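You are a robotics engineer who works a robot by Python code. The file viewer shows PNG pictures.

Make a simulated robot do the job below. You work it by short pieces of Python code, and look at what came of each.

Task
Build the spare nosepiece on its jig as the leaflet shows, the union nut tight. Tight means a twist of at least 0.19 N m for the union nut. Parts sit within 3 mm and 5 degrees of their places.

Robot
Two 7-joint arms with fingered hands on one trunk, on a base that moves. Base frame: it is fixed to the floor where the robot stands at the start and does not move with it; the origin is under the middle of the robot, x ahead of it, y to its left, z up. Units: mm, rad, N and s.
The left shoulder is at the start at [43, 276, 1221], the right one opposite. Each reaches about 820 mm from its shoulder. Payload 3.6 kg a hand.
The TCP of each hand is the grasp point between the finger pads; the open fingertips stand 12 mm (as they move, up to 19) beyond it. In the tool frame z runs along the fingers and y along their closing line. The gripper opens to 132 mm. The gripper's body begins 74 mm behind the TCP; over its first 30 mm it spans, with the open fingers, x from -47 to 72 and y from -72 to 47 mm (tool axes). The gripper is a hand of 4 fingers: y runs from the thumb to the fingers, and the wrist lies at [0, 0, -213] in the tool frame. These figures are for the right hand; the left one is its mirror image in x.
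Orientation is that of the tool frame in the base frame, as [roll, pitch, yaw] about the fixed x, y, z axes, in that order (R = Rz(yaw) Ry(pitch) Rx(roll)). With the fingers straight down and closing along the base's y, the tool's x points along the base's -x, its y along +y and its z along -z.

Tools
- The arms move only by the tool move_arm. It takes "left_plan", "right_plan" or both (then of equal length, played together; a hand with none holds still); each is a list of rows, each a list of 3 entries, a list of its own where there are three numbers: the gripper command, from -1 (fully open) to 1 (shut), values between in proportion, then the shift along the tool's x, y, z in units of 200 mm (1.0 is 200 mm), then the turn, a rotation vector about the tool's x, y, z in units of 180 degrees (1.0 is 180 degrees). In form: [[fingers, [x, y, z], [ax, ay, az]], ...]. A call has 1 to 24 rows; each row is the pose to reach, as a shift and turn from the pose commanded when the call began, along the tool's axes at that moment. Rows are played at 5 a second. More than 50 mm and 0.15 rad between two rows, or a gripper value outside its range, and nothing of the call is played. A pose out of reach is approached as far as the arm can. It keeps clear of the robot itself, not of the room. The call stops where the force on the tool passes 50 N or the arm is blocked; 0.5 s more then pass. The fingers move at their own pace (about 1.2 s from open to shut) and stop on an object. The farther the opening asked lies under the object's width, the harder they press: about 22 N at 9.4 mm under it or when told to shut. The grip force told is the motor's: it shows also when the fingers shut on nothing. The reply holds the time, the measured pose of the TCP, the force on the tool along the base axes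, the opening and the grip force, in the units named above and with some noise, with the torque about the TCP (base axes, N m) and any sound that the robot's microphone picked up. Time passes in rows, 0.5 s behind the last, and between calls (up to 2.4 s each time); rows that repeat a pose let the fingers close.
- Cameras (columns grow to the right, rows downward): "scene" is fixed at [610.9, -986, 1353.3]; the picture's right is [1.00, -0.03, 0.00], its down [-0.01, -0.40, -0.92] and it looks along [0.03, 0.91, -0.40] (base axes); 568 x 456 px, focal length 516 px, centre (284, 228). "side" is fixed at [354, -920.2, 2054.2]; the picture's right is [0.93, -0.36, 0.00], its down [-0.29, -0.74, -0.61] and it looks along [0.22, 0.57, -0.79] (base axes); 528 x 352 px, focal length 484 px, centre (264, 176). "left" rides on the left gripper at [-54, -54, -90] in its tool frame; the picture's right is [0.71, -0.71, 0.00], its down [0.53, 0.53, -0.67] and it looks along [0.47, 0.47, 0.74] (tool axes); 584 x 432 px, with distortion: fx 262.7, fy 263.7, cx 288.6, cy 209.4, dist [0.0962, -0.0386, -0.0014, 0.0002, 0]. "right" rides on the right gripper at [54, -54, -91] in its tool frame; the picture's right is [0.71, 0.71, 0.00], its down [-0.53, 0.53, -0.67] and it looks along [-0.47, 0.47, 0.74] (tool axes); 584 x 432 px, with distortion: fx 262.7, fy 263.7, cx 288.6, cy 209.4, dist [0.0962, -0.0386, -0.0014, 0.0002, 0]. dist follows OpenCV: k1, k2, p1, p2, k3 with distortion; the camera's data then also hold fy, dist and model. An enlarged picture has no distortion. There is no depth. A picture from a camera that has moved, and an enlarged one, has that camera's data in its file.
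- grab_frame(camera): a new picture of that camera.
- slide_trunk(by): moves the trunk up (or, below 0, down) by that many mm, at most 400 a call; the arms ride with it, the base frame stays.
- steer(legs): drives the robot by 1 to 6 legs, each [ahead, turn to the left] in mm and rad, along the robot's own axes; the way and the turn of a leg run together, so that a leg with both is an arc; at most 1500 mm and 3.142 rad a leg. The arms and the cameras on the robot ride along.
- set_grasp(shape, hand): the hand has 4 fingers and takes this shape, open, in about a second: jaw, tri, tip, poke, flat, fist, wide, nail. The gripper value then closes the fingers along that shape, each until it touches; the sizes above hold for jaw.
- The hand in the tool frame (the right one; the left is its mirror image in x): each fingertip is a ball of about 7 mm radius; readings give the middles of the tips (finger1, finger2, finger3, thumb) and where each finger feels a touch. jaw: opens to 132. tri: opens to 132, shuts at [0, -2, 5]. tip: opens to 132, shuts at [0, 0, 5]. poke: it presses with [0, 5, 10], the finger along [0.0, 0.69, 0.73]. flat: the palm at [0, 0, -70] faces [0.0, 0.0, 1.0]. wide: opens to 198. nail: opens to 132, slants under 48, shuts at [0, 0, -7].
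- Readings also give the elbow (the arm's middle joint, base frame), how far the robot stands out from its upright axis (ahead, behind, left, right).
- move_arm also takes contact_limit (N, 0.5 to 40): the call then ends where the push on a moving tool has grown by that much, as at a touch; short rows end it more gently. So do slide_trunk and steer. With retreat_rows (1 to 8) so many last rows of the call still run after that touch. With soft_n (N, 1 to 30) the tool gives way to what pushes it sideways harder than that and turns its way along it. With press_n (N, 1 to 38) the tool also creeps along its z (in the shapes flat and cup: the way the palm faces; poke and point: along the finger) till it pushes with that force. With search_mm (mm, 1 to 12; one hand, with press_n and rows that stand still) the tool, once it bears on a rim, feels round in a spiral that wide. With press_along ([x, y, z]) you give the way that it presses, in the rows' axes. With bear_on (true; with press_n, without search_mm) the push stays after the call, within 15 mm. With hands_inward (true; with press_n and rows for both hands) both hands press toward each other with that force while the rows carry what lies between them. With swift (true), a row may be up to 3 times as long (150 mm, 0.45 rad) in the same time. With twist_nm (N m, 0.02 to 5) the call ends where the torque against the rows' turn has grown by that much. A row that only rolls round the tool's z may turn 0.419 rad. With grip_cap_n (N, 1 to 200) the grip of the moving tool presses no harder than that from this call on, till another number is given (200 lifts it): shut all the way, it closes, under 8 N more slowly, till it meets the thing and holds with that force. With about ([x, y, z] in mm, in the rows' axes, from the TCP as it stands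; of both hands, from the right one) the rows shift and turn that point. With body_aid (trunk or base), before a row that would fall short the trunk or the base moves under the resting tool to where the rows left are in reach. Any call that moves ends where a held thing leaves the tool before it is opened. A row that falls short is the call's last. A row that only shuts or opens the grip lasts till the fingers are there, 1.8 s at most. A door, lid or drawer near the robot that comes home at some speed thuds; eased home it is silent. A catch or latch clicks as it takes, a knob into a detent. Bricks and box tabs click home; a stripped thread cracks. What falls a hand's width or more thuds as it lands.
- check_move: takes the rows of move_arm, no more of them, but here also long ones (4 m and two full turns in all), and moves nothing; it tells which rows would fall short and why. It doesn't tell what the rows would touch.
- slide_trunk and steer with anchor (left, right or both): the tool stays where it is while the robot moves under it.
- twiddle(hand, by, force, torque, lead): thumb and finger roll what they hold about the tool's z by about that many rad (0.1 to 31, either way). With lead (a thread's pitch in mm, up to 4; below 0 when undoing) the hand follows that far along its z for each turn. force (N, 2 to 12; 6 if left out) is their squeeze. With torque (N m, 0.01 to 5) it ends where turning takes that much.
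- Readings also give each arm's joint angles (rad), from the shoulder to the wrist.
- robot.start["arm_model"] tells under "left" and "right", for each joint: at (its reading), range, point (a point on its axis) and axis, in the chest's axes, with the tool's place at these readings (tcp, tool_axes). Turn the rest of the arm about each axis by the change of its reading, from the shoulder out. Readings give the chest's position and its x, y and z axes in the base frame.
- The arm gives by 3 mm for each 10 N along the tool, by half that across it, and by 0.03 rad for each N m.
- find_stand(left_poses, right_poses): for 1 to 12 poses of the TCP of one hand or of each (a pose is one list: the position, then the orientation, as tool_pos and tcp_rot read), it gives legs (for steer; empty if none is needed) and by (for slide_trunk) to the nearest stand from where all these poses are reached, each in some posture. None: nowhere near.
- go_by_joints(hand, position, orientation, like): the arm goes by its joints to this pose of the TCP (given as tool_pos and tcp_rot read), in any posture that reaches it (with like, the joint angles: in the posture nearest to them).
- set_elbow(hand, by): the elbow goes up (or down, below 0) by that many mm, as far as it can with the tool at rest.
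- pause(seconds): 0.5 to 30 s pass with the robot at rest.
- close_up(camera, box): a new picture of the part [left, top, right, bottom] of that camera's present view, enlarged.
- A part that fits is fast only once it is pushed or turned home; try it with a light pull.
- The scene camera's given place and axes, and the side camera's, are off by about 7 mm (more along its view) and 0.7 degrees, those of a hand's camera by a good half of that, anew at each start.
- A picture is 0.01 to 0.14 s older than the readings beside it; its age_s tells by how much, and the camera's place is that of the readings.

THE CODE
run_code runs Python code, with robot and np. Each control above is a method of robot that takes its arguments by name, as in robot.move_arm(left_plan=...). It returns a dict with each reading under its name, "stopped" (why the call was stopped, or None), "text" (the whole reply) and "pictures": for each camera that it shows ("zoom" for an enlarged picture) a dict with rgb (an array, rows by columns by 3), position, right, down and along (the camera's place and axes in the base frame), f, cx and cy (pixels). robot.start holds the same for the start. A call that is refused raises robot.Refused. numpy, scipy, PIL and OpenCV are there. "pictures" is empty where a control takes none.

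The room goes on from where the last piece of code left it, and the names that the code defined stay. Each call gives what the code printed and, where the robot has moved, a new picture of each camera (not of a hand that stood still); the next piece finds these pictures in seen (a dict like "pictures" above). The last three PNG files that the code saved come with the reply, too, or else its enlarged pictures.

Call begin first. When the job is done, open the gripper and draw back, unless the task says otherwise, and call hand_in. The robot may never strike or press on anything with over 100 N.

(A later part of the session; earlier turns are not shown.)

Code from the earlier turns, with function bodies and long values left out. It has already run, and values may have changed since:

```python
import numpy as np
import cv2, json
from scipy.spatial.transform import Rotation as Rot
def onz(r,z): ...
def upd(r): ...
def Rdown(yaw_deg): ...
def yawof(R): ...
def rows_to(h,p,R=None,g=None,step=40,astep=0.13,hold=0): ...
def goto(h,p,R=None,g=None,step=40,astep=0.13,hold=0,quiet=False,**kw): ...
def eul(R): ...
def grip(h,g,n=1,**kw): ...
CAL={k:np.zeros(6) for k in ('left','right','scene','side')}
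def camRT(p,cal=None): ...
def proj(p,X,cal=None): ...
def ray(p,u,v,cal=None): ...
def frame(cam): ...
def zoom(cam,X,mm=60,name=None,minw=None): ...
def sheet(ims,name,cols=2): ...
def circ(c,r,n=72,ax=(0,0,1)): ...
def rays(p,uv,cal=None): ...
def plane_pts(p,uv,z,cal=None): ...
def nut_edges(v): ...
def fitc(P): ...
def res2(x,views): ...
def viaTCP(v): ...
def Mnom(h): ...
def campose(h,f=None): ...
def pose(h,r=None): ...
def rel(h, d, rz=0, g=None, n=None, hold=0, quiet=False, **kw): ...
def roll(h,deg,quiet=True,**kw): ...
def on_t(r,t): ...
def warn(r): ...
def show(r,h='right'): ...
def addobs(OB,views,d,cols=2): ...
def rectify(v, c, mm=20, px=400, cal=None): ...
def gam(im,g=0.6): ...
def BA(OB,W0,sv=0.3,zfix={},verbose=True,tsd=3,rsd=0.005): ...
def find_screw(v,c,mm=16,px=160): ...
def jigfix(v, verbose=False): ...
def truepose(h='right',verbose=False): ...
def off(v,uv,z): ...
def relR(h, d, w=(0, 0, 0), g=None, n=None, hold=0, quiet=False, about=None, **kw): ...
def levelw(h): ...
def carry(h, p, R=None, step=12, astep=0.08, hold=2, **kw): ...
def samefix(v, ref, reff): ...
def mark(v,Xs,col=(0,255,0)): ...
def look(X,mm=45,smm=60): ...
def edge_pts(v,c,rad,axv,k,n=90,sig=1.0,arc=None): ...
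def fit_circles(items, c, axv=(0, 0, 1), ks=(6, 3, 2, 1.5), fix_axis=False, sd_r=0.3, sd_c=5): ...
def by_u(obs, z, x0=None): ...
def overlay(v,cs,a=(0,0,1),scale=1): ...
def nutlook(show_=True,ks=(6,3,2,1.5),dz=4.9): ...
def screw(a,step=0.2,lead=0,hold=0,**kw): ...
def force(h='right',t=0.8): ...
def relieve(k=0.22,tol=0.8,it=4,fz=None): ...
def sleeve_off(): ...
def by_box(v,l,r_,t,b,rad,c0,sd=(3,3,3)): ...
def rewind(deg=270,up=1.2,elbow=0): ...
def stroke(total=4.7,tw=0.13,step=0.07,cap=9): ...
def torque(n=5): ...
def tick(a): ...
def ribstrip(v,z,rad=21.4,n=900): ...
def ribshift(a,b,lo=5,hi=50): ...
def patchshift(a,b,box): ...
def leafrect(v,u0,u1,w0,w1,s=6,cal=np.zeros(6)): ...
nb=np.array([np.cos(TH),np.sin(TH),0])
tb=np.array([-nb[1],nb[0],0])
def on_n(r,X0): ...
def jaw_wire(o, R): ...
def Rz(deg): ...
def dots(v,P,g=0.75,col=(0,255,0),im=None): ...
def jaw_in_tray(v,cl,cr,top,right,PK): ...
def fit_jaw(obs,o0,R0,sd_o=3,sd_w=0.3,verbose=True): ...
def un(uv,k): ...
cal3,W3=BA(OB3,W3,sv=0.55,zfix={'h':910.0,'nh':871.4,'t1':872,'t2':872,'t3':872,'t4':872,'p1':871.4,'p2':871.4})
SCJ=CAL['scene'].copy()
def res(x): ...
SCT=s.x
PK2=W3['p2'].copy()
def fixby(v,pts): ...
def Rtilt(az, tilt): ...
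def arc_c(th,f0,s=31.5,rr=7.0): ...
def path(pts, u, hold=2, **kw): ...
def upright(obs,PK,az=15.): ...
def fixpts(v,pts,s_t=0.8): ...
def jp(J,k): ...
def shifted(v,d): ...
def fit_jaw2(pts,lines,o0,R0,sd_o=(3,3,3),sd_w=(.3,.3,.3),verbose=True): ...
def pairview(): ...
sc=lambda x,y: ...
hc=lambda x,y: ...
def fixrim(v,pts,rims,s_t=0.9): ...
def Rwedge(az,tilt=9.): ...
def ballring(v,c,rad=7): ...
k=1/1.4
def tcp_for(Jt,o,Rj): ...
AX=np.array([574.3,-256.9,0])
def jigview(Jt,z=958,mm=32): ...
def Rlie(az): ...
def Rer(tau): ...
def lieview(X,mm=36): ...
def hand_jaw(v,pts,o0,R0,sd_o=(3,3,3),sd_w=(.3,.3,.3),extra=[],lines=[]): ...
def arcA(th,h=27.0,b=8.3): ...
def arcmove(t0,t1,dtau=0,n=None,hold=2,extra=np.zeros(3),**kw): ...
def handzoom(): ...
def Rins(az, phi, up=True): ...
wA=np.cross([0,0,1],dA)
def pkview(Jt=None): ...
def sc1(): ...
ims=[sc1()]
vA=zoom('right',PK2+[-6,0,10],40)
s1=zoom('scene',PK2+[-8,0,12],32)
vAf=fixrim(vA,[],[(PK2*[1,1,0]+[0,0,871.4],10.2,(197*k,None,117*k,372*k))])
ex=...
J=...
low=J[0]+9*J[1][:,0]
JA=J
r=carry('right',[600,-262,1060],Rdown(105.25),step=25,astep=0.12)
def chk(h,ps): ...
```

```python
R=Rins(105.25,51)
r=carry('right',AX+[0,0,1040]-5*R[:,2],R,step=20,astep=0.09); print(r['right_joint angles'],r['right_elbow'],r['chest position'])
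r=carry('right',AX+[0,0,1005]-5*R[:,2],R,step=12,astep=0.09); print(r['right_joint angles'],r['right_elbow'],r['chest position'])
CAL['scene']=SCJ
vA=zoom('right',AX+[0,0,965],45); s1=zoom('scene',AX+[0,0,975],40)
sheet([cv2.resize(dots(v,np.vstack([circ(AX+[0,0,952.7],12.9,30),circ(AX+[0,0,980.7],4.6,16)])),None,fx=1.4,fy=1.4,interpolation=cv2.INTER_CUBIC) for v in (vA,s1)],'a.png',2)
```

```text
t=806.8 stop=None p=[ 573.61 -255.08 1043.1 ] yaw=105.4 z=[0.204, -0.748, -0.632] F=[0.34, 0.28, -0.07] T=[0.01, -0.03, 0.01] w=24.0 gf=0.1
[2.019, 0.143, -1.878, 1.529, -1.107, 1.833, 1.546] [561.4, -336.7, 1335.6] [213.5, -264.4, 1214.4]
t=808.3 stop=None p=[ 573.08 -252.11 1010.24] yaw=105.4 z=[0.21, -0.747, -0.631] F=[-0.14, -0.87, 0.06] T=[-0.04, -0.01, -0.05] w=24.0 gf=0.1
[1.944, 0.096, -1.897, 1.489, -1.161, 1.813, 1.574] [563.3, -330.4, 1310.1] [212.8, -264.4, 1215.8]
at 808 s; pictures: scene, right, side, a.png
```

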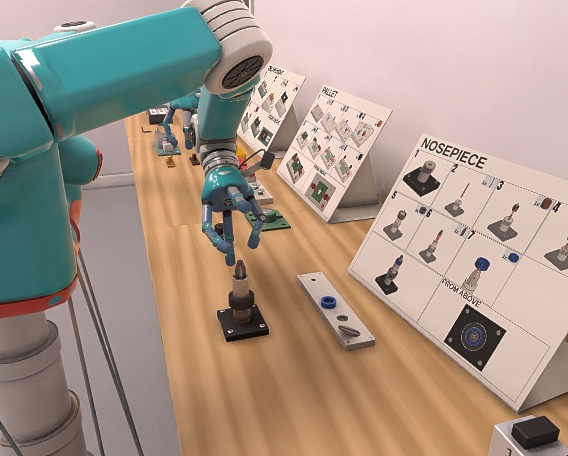

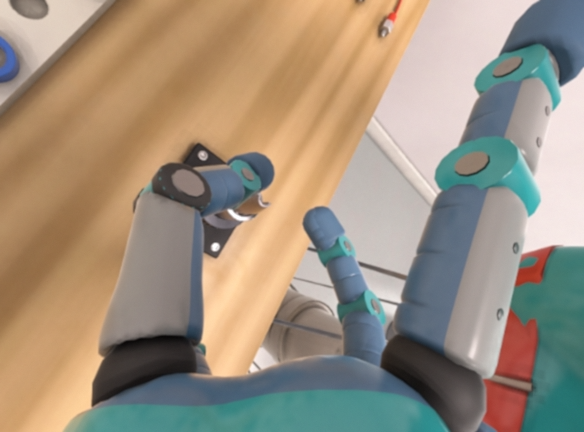

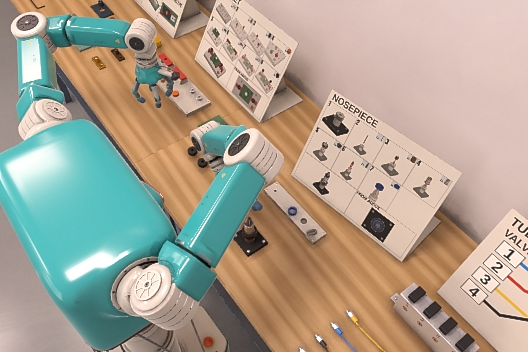

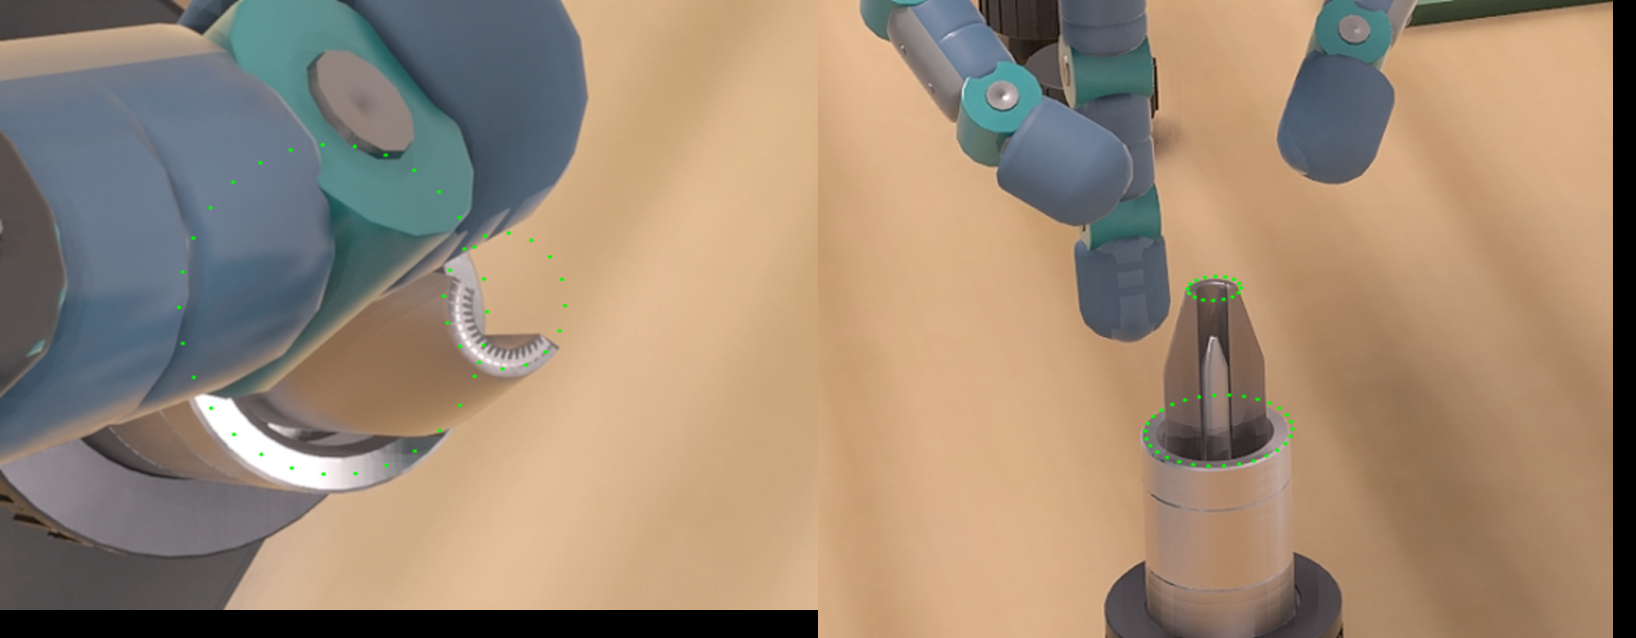

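```python
r=carry('right',AX+[0,0,1045]-5*R[:,2],R,step=20,astep=0.09)
r=carry('right',[610,-265,1055],Rdown(105.25),step=25,astep=0.11)
r=carry('right',[720,-300,1000],Rdown(40),step=25,astep=0.12)
CAL['scene']=SCT
dA=JA[1][:,2]*[1,1,0]; dA/=np.linalg.norm(dA); wA=np.cross([0,0,1],dA); azA=np.degrees(np.arctan2(dA[1],dA[0]))%360
R11=Rer(10.5); mid=JA[0]+JA[1]@[2,0,18.8]
r=carry('right',mid-5*R11[:,2]+[0,0,12],R11,step=20,astep=0.1); print(mid,r['right_fingertips'],r['right_elbow'])
v1,s1,_=pkview()
```

```text
t=809.5 stop=None p=[ 573.09 -254.54 1046.96] yaw=105.0 z=[0.203, -0.754, -0.624] F=[-0.32, -0.1, -0.08] T=[-0.02, 0.0, -0.01] w=24.0 gf=0.1
t=812.6 stop=None p=[ 611.4  -265.04 1054.11] yaw=105.4 z=[-0.002, 0.0, -1.0] F=[-0.15, 0.18, -0.12] T=[0.01, 0.01, -0.01] w=24.0 gf=0.1
t=816.1 stop=None p=[ 718.73 -298.73  999.79] yaw=40.0 z=[-0.002, 0.001, -1.0] F=[0.6, -0.26, -0.23] T=[0.02, 0.02, -0.01] w=24.0 gf=0.0
t=818.2 stop=None p=[ 739.48 -305.74  895.67] yaw=14.6 z=[0.176, 0.044, -0.983] F=[0.23, 0.01, -0.35] T=[0.0, -0.01, -0.01] w=24.0 gf=0.1
[ 740.83 -305.19  879.72] [[92.0, 0.2, -5.8], [-0.2, 18.3, 6.0], [-95.9, -0.5, -10.0], [0.0, -18.9, 4.6]] [635.6, -529.4, 1290.1]
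at 818 s; pictures: scene, right, side, a.png
```

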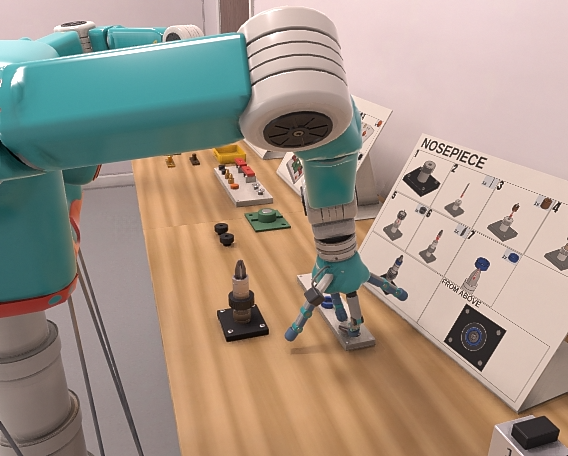

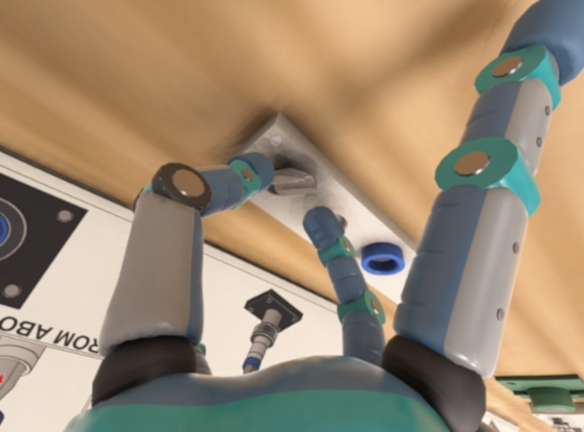

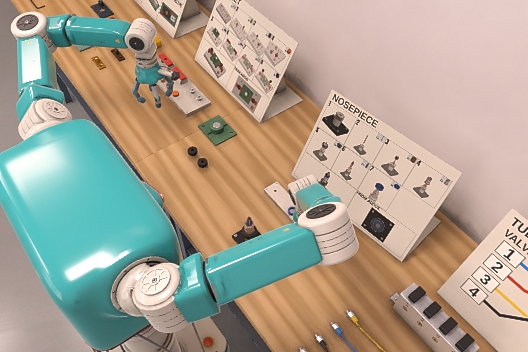

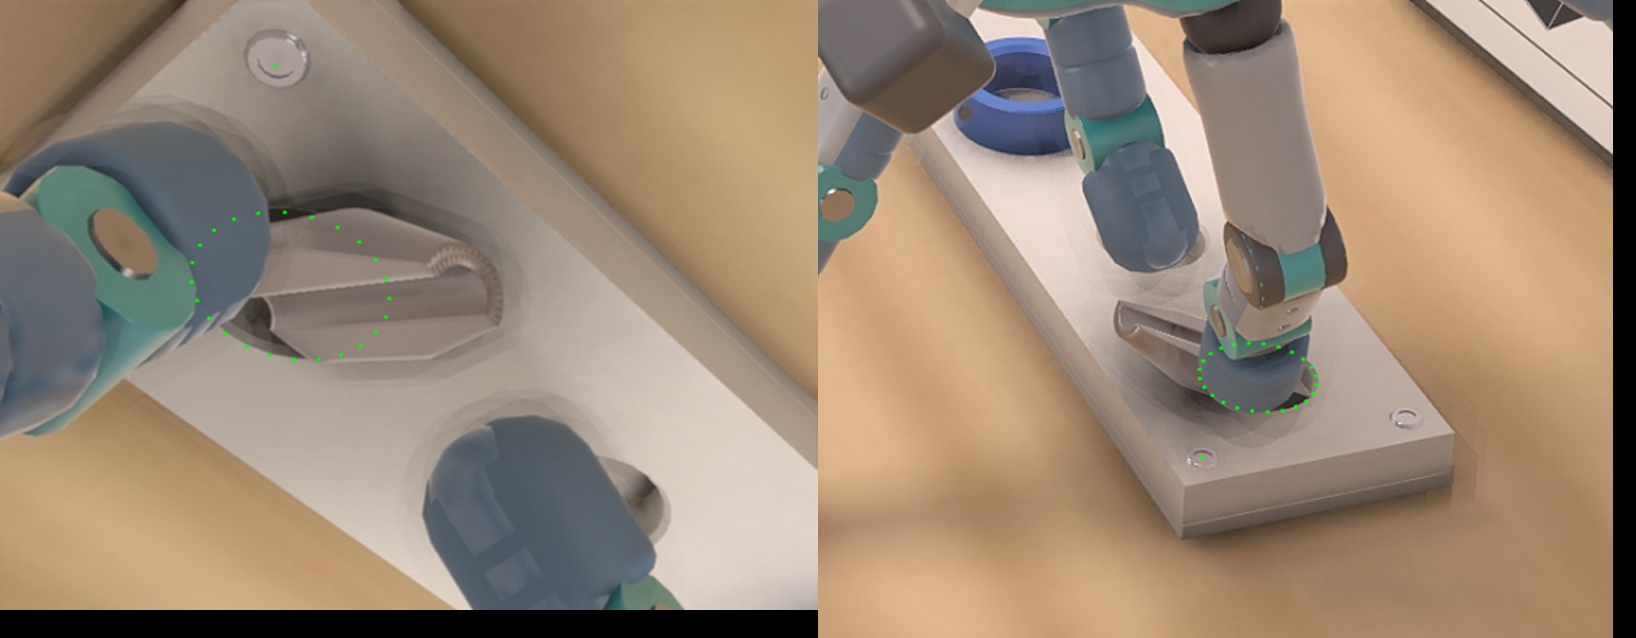

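```python
def pinch_in_jaw(v,J,pts,screw=None):
    P=[(jp(J,n),np.array(u)*k) for n,u in pts.items()]
    if screw: P.append((W3['t3'],np.array(screw)*k))
    vf=fixpts(v,P,s_t=1.0); pc,Rc=campose('right',vf); c=pc+5*Rc[:,2]; q=J[1].T@(c-J[0]); print('pinch centre',c.round(1),'in jaw (back,side,h)',q.round(2),'closing',(J[1].T@Rc[:,1]).round(3)); return c,vf
c,vf=pinch_in_jaw(v1,JA,{'t+':(429,264),'t-':(500,326),'s-':(431,359),'b-':(307,361)},(278,58))
d=mid-c; print(d)
r=relR('right',d*[1,1,0],n=1,hold=1)
r=relR('right',[0,0,d[2]+2.0],n=4,hold=3,contact_limit=2); print(r.get('right_touch'))
for i in range(4):
    r=relR('right',[0,0,-0.8],n=1,hold=4); print(r.get('right_touch'))
    if r['right_mean force'][2]>0.6 or r.get('right_touch'): break
v1,s1,_=pkview()
```

```text
shift [ 0.73  0.86 -0.9 ] res [-4.48 -2.25 -1.12 -1.13  4.59 -0.44  6.66  2.81 -3.78  1.68]
pinch centre [ 740.9 -304.5  889.9] in jaw (back,side,h) [-7.07 -0.54 23.43] closing [-0.01 -1.   -0.  ]
[ -0.09  -0.7  -10.17]
t=818.7 stop=None p=[ 740.23 -306.55  897.19] yaw=14.6 z=[0.177, 0.043, -0.983] F=[-0.5, 0.3, 0.5] T=[-0.01, 0.0, 0.03] w=24.0 gf=0.0
t=820.3 stop=None p=[ 740.52 -306.86  888.33] yaw=14.7 z=[0.176, 0.043, -0.983] F=[0.28, -0.25, 0.04] T=[-0.02, 0.02, 0.0] w=24.0 gf=0.0
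None
t=821.4 stop=None p=[ 740.52 -306.86  888.43] yaw=14.7 z=[0.176, 0.043, -0.983] F=[0.05, -0.29, -0.13] T=[-0.04, 0.01, 0.01] w=24.0 gf=0.1
None
t=822.5 stop=None p=[ 740.34 -307.11  887.53] yaw=14.6 z=[0.178, 0.043, -0.983] F=[0.01, -0.05, -0.35] T=[0.03, 0.0, -0.01] w=24.0 gf=0.0
None
t=823.6 stop=None p=[ 740.   -306.43  887.08] yaw=14.6 z=[0.178, 0.044, -0.983] F=[-0.14, -0.09, -0.21] T=[-0.03, 0.03, 0.01] w=24.0 gf=0.0
None
t=824.7 stop=None p=[ 740.24 -305.24  885.61] yaw=14.6 z=[0.176, 0.046, -0.983] F=[-0.07, -0.08, 0.16] T=[0.0, 0.0, 0.03] w=24.0 gf=0.0
None
at 825 s; pictures: scene, right, side, a.png
```

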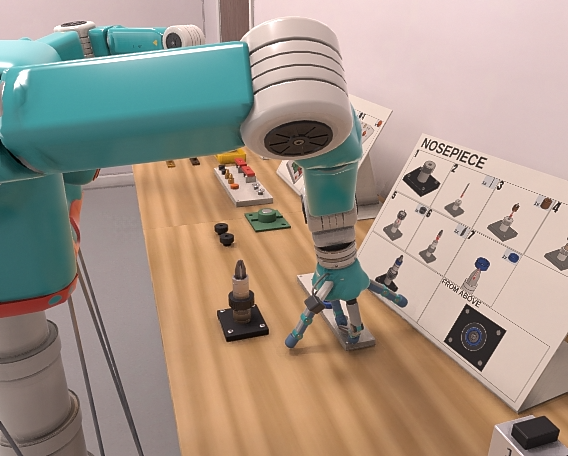

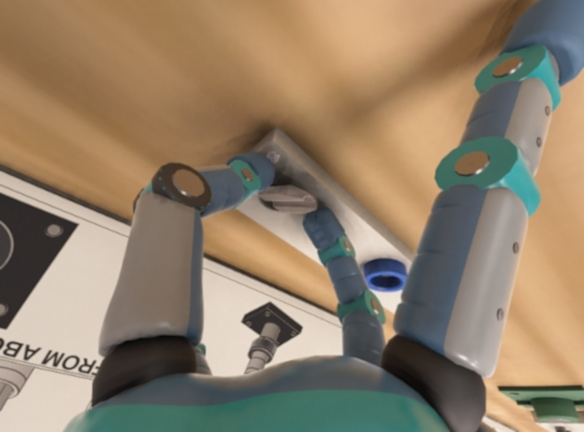

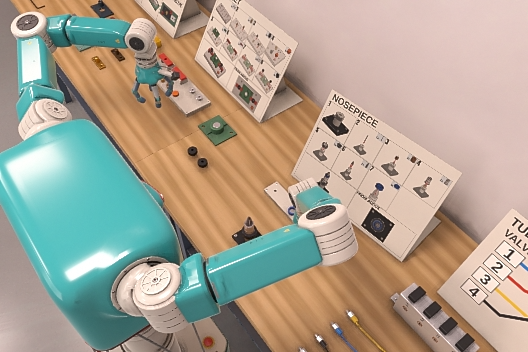

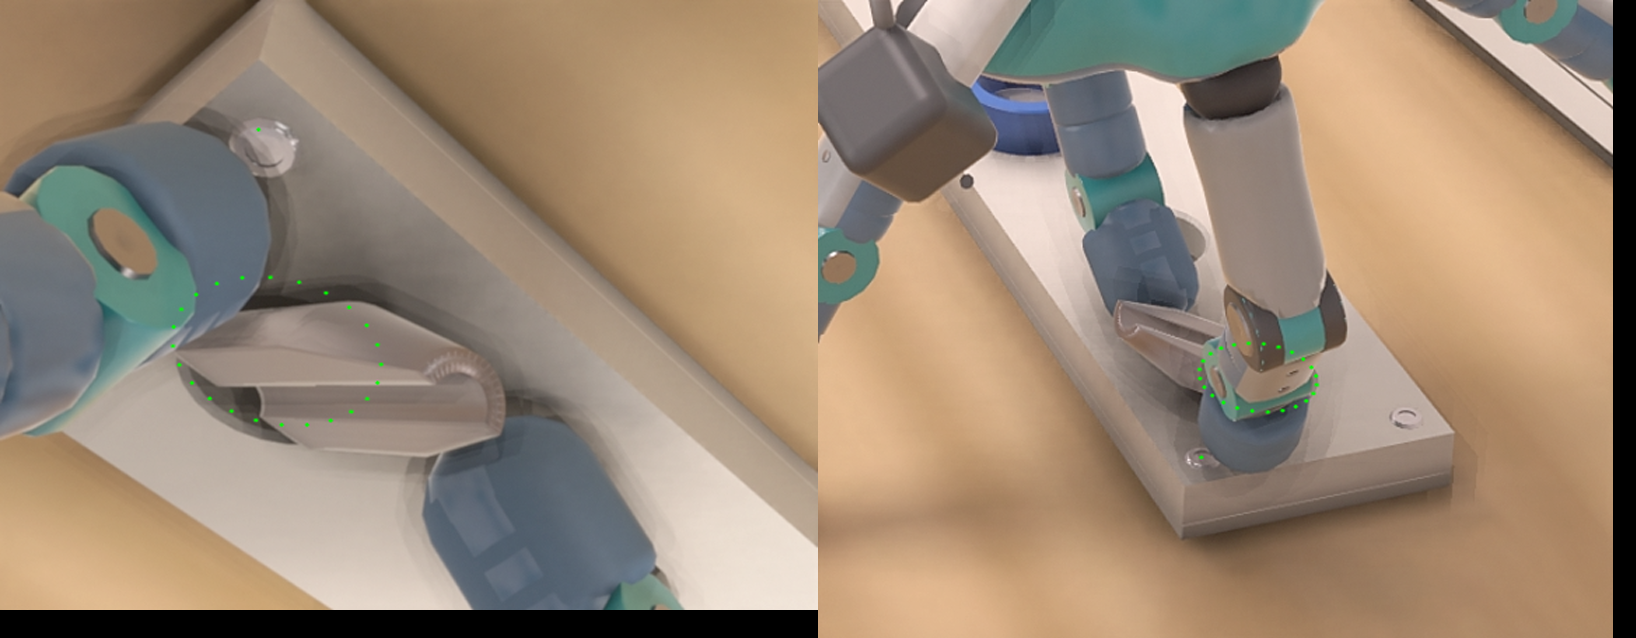

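```python
c,vf=pinch_in_jaw(v1,JA,{'t+':(424,372),'t-':(501,433),'s-':(421,457),'b-':(301,451),'b+':(177,356)},(263,148))
J=hand_jaw(v1,{'t+':(424,372),'t-':(501,433),'s-':(421,457),'b-':(301,451),'b+':(177,356)},JA[0],JA[1],sd_o=(3,3,3),sd_w=(.03,.03,.03))
p,R=campose('right',vf); tips=np.array(r['right_fingertips'])@R.T+p; print(tips)
sheet([cv2.resize(dots(v,np.vstack([jaw_wire(*JA)[76:],ballring(v,tips[1],8),ballring(v,tips[3],8)])),None,fx=1.4,fy=1.4) for v in (vf,s1)],'a.png',2)
```

```text
shift [-0.14 -1.21 -1.44] res [-4.46 -1.5  -2.47 -0.37  9.14 -0.29  5.15  0.23 -4.02 -1.25 -1.87  2.94]
pinch centre [ 740.8 -306.2  879.2] in jaw (back,side,h) [ 2.57  0.92 18.78] closing [-0.01 -1.   -0.  ]
foot [ 759.6 -298.   872.1] incl 27.6 | pinch centre in jaw (back,side,h) [ 1.5  2.7 21.3] closing line in jaw [-0.01 -1.    0.03]
[[ 651.37 -329.4   873.12]
 [ 736.55 -288.36  878.26]
 [ 829.54 -283.4   911.39]
 [ 745.55 -324.45  879.61]]
at 825 s; pictures: a.png
```

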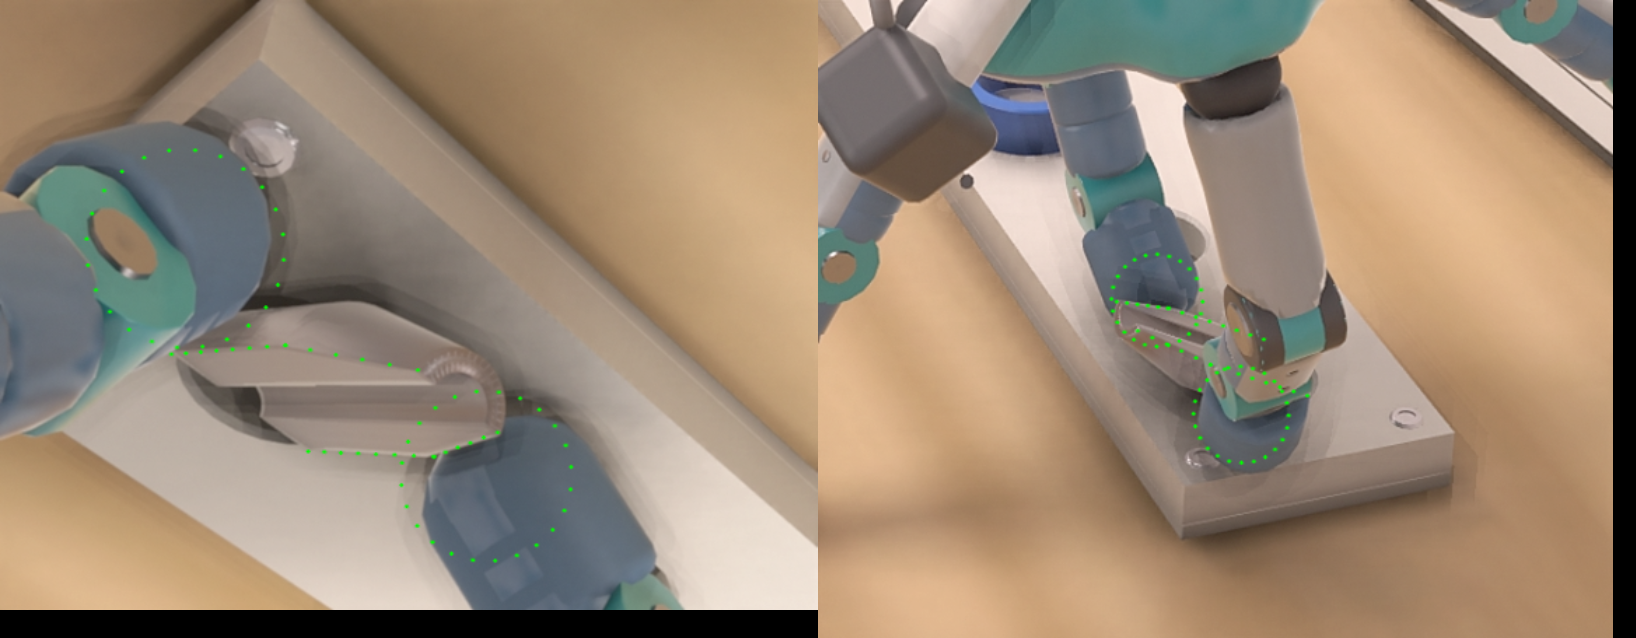

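```python
r=relR('right',0.9*tb+[0,0,0.2],n=1,hold=2); print(r.get('right_touch'))
r=grip('right',0.88,8,grip_cap_n=3); show(r,'right'); print(r.get('right_touch'),r['right_fingertips'])
v1,s1,_=pkview(); im0=cv2.imread('a.png')
r=relR('right',-1.5*nb+[0,0,9],n=6,hold=4); print(r.get('right_touch'),r['right_fingertips'])
v1,s1,_=pkview(); cv2.imwrite('a.png',np.vstack([im0,cv2.imread('a.png')]))
```

```text
t=825.4 stop=None p=[ 740.25 -305.25  885.62] yaw=14.6 z=[0.176, 0.046, -0.983] F=[-0.12, 0.02, 0.4] T=[0.0, 0.0, -0.01] w=24.0 gf=0.1
None
t=827.7 stop=None p=[ 740.24 -305.24  885.61] yaw=14.6 z=[0.176, 0.046, -0.983] F=[0.07, -0.04, -0.02] T=[-0.02, 0.0, 0.0] w=12.2 gf=2.4
[None, [-1.2, 8.5, 3.7], None, [-0.8, -8.7, 4.5]] [[88.4, 0.0, -3.4], [0.2, 14.1, 4.8], [-85.9, -0.8, -2.5], [-0.8, -12.6, 6.5]]
t=829.9 stop=None p=[ 738.12 -305.72  895.1 ] yaw=14.6 z=[0.178, 0.044, -0.983] F=[-0.05, 0.05, 0.01] T=[0.0, 0.02, -0.02] w=12.2 gf=3.9
[None, [-0.4, 8.8, 4.0], None, [-0.4, -9.3, 3.9]] [[87.5, -0.4, -3.1], [0.0, 14.0, 6.3], [-85.9, -0.8, -2.5], [-0.8, -12.6, 6.5]]
at 830 s; pictures: scene, right, side, a.png
```

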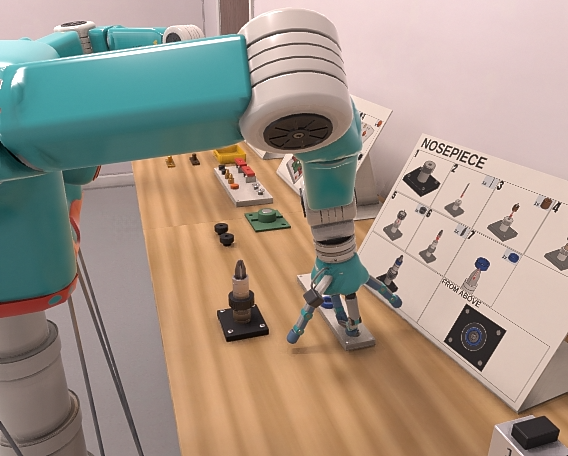

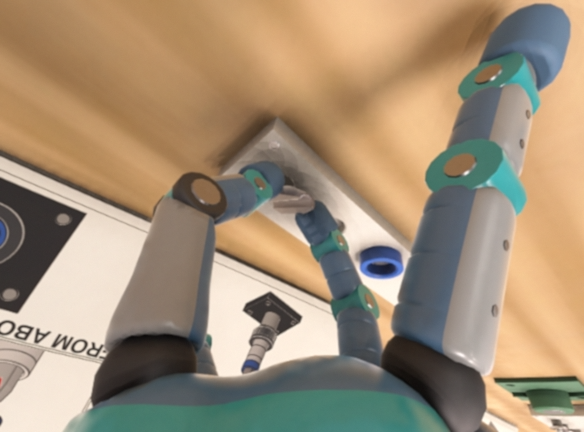

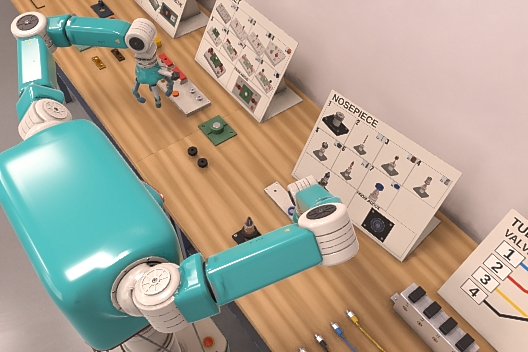

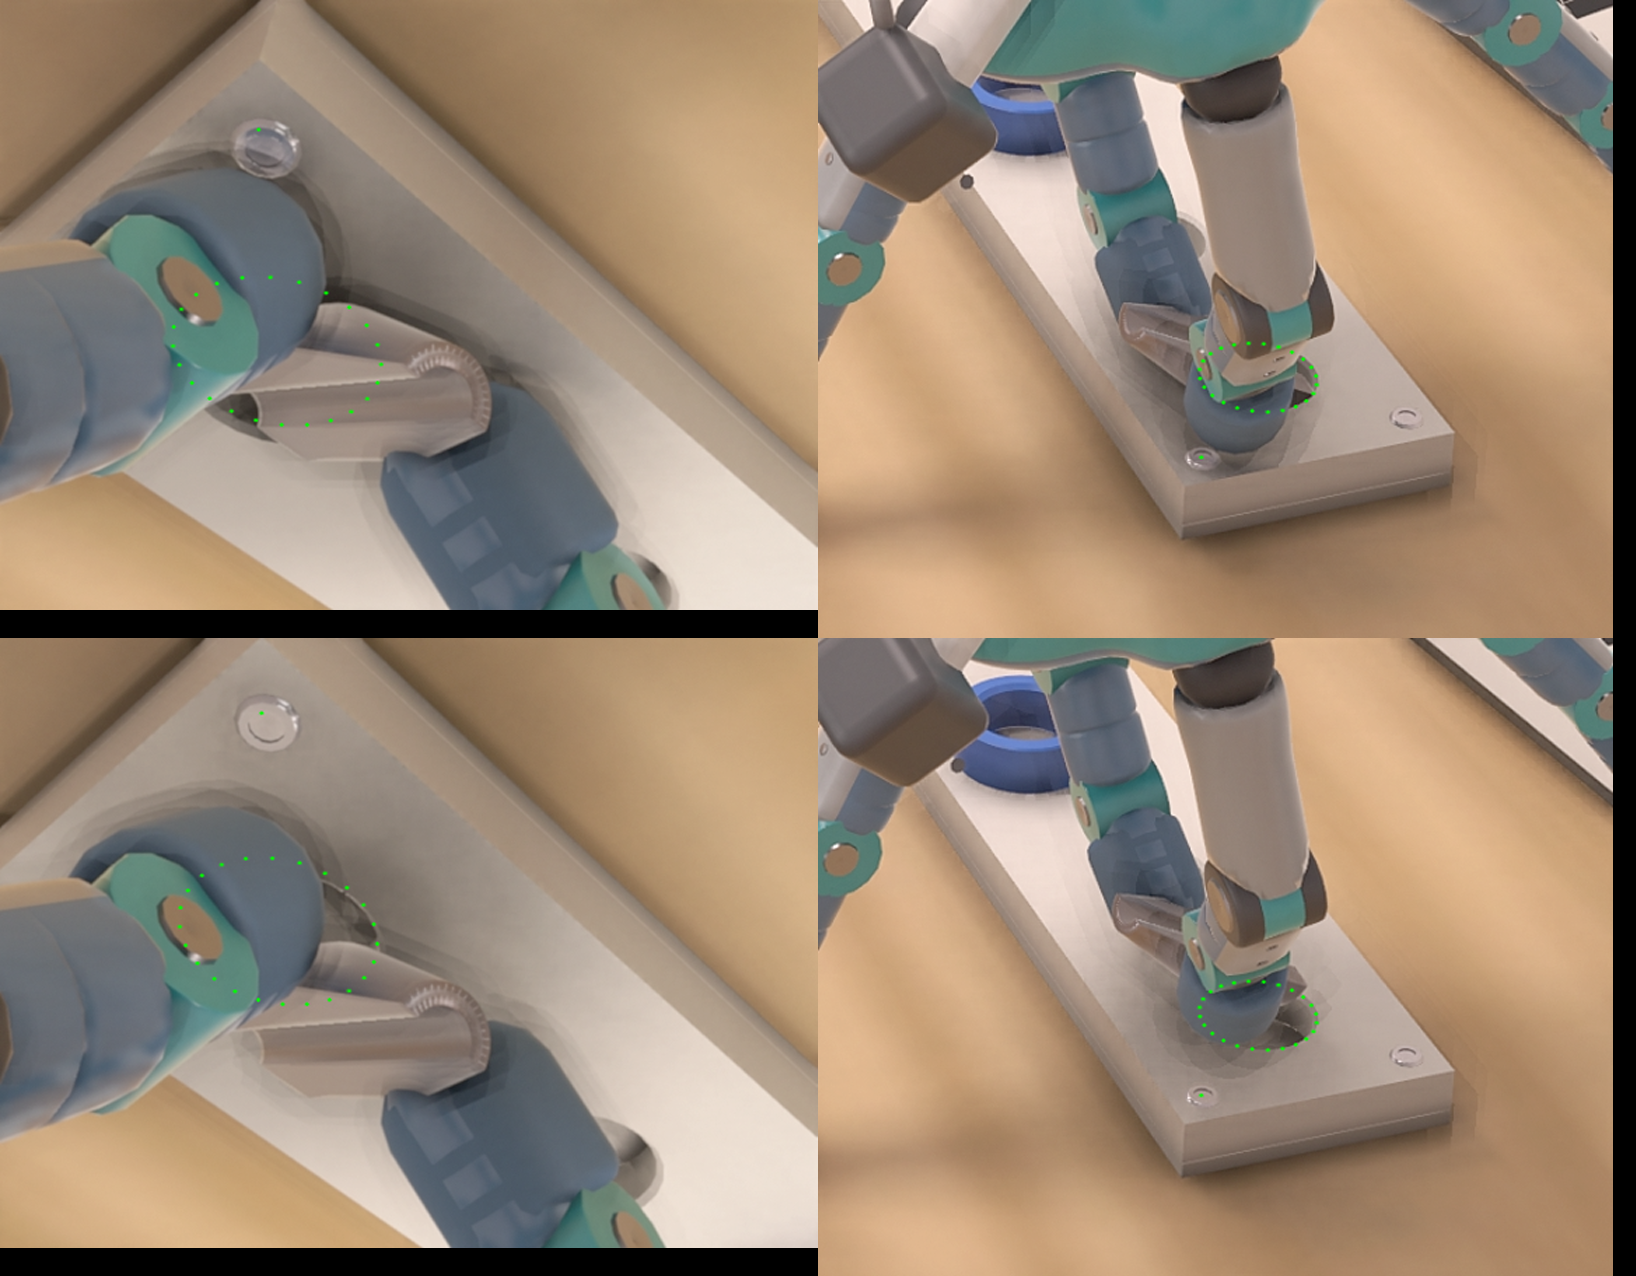

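```python
v1f=fixpts(v1,[(W3['t3'],np.array([268,723-638])*k)])
ex=[(s1,'t-',np.array([1116-818,896-638])*k),(s1,'b+',np.array([1307-818,988-638])*k)]
J=hand_jaw(v1f,{'t+':(408,1007-638),'t-':(486,1068-638),'b-':(307,1096-638)},JA[0]-1.5*nb+[0,0,9.3],JA[1],sd_o=(2,2,2),sd_w=(.05,.05,.05),extra=ex,lines=[(v1f,'b-','s-',np.array([380,1096-638])*k),(v1f,'b+','s+',np.array([290,987-638])*k),(v1f,'s-','t-',np.array([440,1087-638])*k)])
pc,Rc=campose('right',v1f); JAt=(Rc.T@(J[0]-pc),Rc.T@J[1]); print(JAt[0],JAt[1].round(3))
vref=v1
pT,RT=tcp_for(JAt,AX+[0,0,985],Rz(285.25)); print(pT,RT.round(3),'phi',np.degrees(np.arccos(-RT[2,2])))
p,R=pose('right')
r=carry('right',[722,-305,925],step=8); print(r.get('right_touch'))
r=carry('right',[690,-310,945],Rins(105.25,0),step=10,astep=0.09); print(r.get('right_touch'))
r=carry('right',[672,-310,962],RT,step=10,astep=0.07); print(r.get('right_touch'),r['right_joint angles'])
v1=handzoom(); pc,Rc=campose('right',v1); Jn=(pc+Rc@JAt[0],Rc@JAt[1]); s1=zoom('scene',pc+[0,0,-5],32)
sheet([cv2.resize(dots(v,jaw_wire(*Jn)),None,fx=1.4,fy=1.4,interpolation=cv2.INTER_CUBIC) for v in (v1,s1)],'a.png',2)
```

```text
shift [ 0.16 -0.86 -0.36] res [-0.1  -0.15]
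foot [ 757.4 -299.4  881.9] incl 28.1 | pinch centre in jaw (back,side,h) [ 2.2  1.7 20.9] closing line in jaw [-0.01 -1.   -0.02]
[-17.66   2.16  16.36] [[ 0.62 -0.02  0.78]
 [-0.01 -1.   -0.02]
 [ 0.78  0.01 -0.62]]
[ 575.4  -254.79 1009.05] [[ 0.14 -0.97  0.21]
 [-0.61 -0.26 -0.75]
 [ 0.78 -0.02 -0.62]] phi 51.37591896242791
t=831.8 stop=None p=[ 721.56 -305.93  924.92] yaw=14.7 z=[0.179, 0.044, -0.983] F=[0.21, -0.05, -0.18] T=[-0.01, 0.02, -0.04] w=12.1 gf=2.1
[None, [-1.1, 9.3, 5.1], None, [-1.3, -8.0, 4.2]]
t=838.1 stop=None p=[ 691.14 -309.65  944.2 ] yaw=105.2 z=[-0.002, 0.005, -1.0] F=[-0.05, -0.13, -0.55] T=[-0.01, -0.03, -0.02] w=12.1 gf=3.1
[None, [-0.8, 9.2, 4.5], None, [-0.1, -8.6, 4.6]]
t=842.3 stop=stopped in row 19 (right hand): the held thing left the tool; the commanded pose is now the measured one p=[ 673.37 -309.1   961.03] yaw=104.8 z=[0.208, -0.728, -0.654] F=[0.3, 0.2, -0.3] T=[0.03, 0.07, 0.05] w=8.3 gf=2.6
None [1.859, 0.22, -2.108, 1.417, -1.299, 1.632, 1.381]
at 842 s; pictures: scene, right, side, a.png
```

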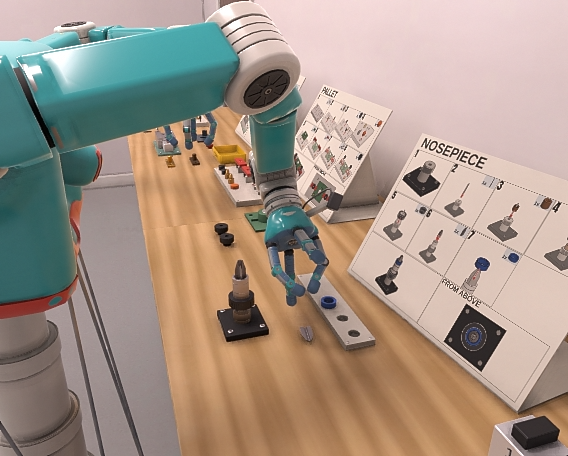

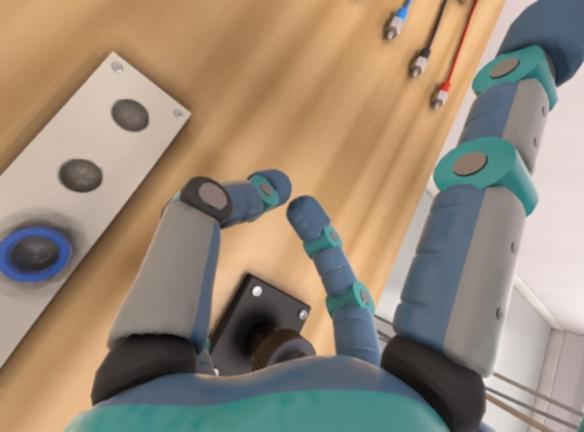

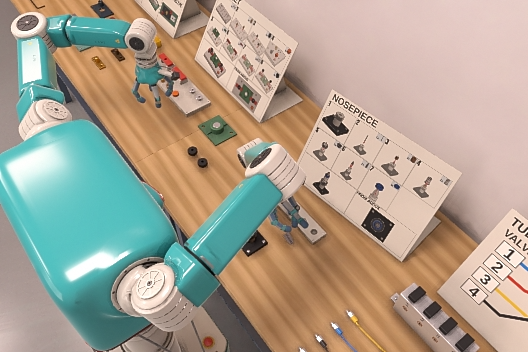

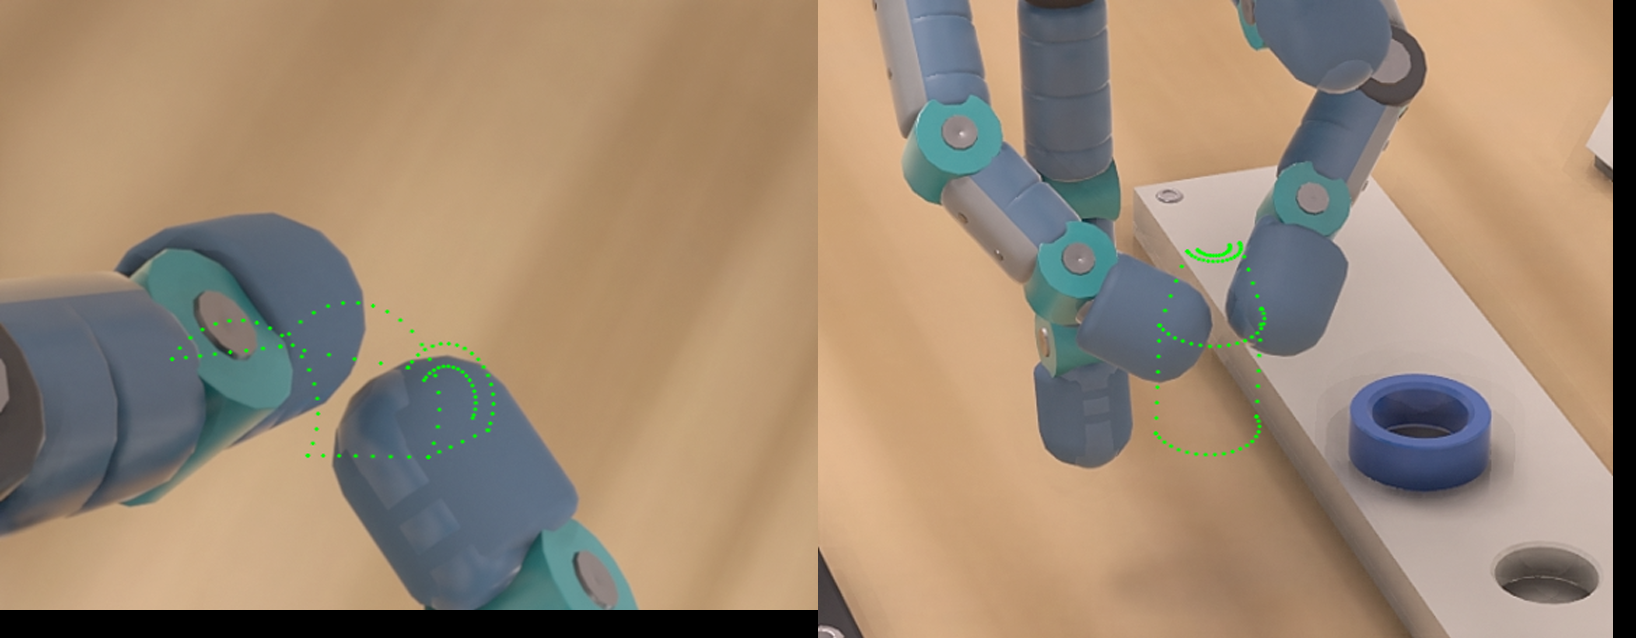

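```python
print([l for l in r['text'].split('\n') if not l.startswith('left')][:30])
r=grip('right',0.6,2)
r=carry('right',[672,-300,985],Rdown(105.25),step=20,astep=0.11)
X=onz(ray(frame('scene'),306,333),865); print(X)
vA=zoom('right',X,45); s1=zoom('scene',X,35); s2=zoom('scene',AX+[0,0,960],35)
sheet([gam(v['rgb'],.8) for v in (vA,s1,s2)],'a.png',3)
```

```text
['time: 842.3', 'right_tool_pos: [672.8, -309.3, 961.3]', 'right_tcp_rot: [-3.108, -0.857, -1.338]', 'right_contact_force: [0.3, 0.2, -0.3]', 'right_torque: [0.03, 0.07, 0.05]', 'right_grip_width: 8.3', 'right_grasp_force: 2.6', 'right_shape: tip', 'right_fingertips: [[91.8, -0.4, -5.2], [0.3, 7.0, 3.7], [-92.1, 0.3, -5.4], [-0.1, -9.5, 4.8]]', 'right_joint angles: [1.859, 0.22, -2.108, 1.417, -1.299, 1.632, 1.381]', 'right_elbow: [596.7, -368.8, 1292.4]', "right joints allow a turn about the tool's z of: [1.571, -4.363]", 'trunk travel left (down, up): [-492.0, 184.0]', 'robot x, y, heading: [208.5, -265.0, 0.274]', 'stands out: [510.0, 258.0, 644.0, 349.0]', 'chest position: [212.1, -265.6, 1214.4]', 'chest axes: [[0.9617, 0.2739, -0.0123], [-0.2739, 0.9618, -0.0001], [0.0118, 0.0035, 0.9999]]', 'stopped in row 19 (right hand): the held thing left the tool; the commanded pose is now the measured one']
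t=846.1 stop=None p=[ 670.69 -299.86  986.07] yaw=105.3 z=[-0.0, 0.004, -1.0] F=[-0.17, -0.18, 0.09] T=[0.0, 0.01, 0.0] w=24.9 gf=0.0
[ 676.84 -289.6   865.  ]
at 846 s; pictures: scene, right, side, a.png
```

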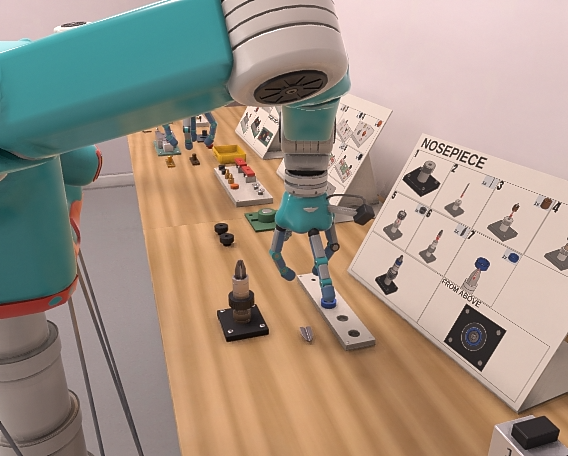

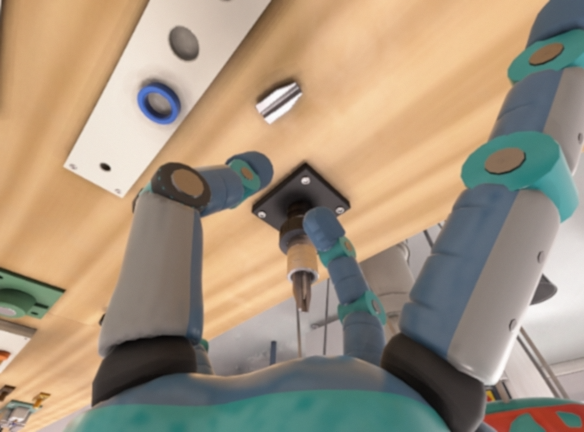

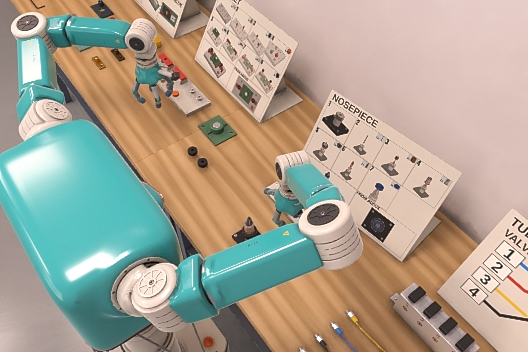

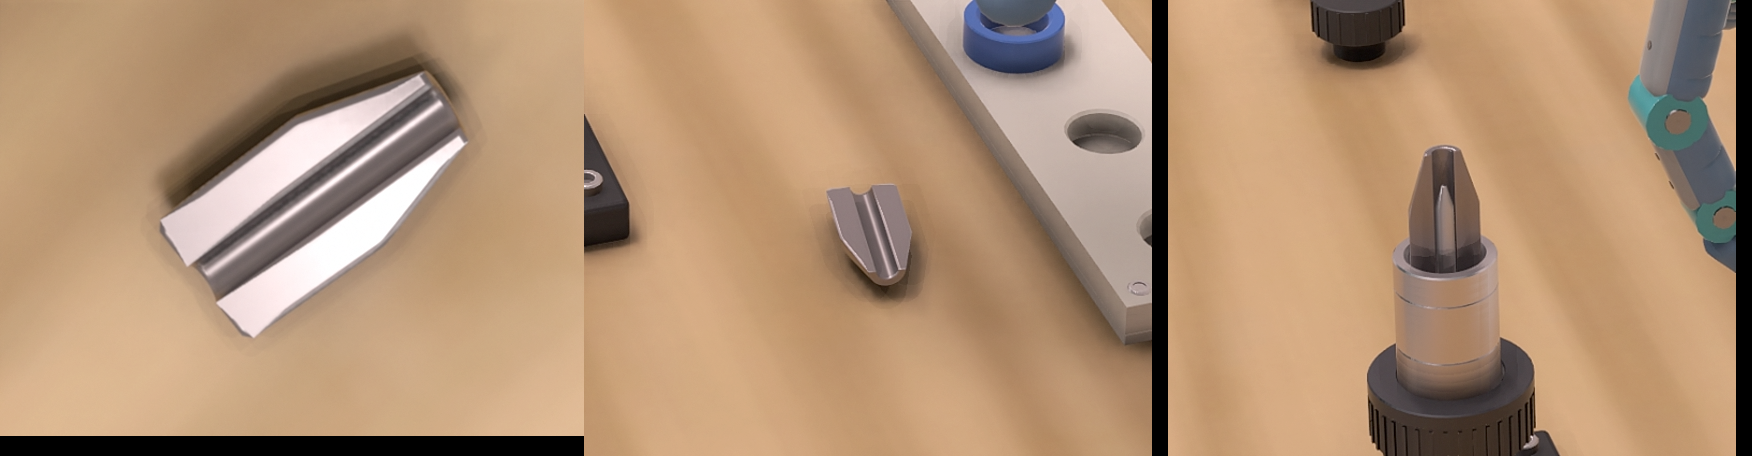

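```python
ex=[(s1,n,np.array(u,float)-[584,0]) for n,u in {'b-':(826,190),'b+':(897,184),'s+':(911,232),'t+':(906,268),'t-':(868,272),'s-':(840,239)}.items()]
pts=[(vA,n,np.array(u,float)) for n,u in {'b+':(161,222),'s+':(297,121),'t+':(424,72),'t-':(467,140),'s-':(381,248),'b-':(251,338)}.items()]
JA=fit_jaw2(pts+ex,[],np.array([675,-275,869.]),Rlie(280),sd_o=(9,9,.5),sd_w=(.03,.03,.3))
dA=JA[1][:,2]*[1,1,0]; dA/=np.linalg.norm(dA); wA=np.cross([0,0,1],dA); azA=np.degrees(np.arctan2(dA[1],dA[0]))%360; print(azA)
R0=Rer(2); mid=JA[0]*[1,1,0]+12*dA+[0,0,868.5]
r=grip('right',0.62,2)
r=carry('right',mid-5*R0[:,2]+[0,0,10],R0,step=20); print(mid,r['right_fingertips'])
v1=handzoom(); s1=zoom('scene',mid+[0,0,5],32)
sheet([cv2.resize(dots(v,jaw_wire(*JA)[76:]),None,fx=1.4,fy=1.4,interpolation=cv2.INTER_CUBIC) for v in (v1,s1)],'a.png',2)
```

```text
bottom [ 676.13 -277.3   869.03] tilt n,t deg [ -9.47 -56.51] az 43.5 res [ 0.1 -0.2  1.2 -1.4 -1.2  1.4 -0.5  1.2  2.3 -1.6  1.3 -0.   0.8 -0.1 -0.4 -0.3  0.9  0.9 -0.5  0.4  0.6 -0.4  0.6  0.6]
275.73703624354977
t=848.8 stop=None p=[ 677.79 -291.12  881.57] yaw=96.1 z=[-0.008, 0.029, -1.0] F=[-0.15, 0.21, -0.16] T=[-0.03, 0.02, 0.01] w=24.0 gf=0.1
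[ 677.33 -289.24  868.5 ] [[96.6, 0.2, -8.9], [-0.6, 20.1, 4.8], [-97.1, -0.7, -10.4], [-0.2, -18.6, 5.5]]
at 849 s; pictures: scene, right, side, a.png
```

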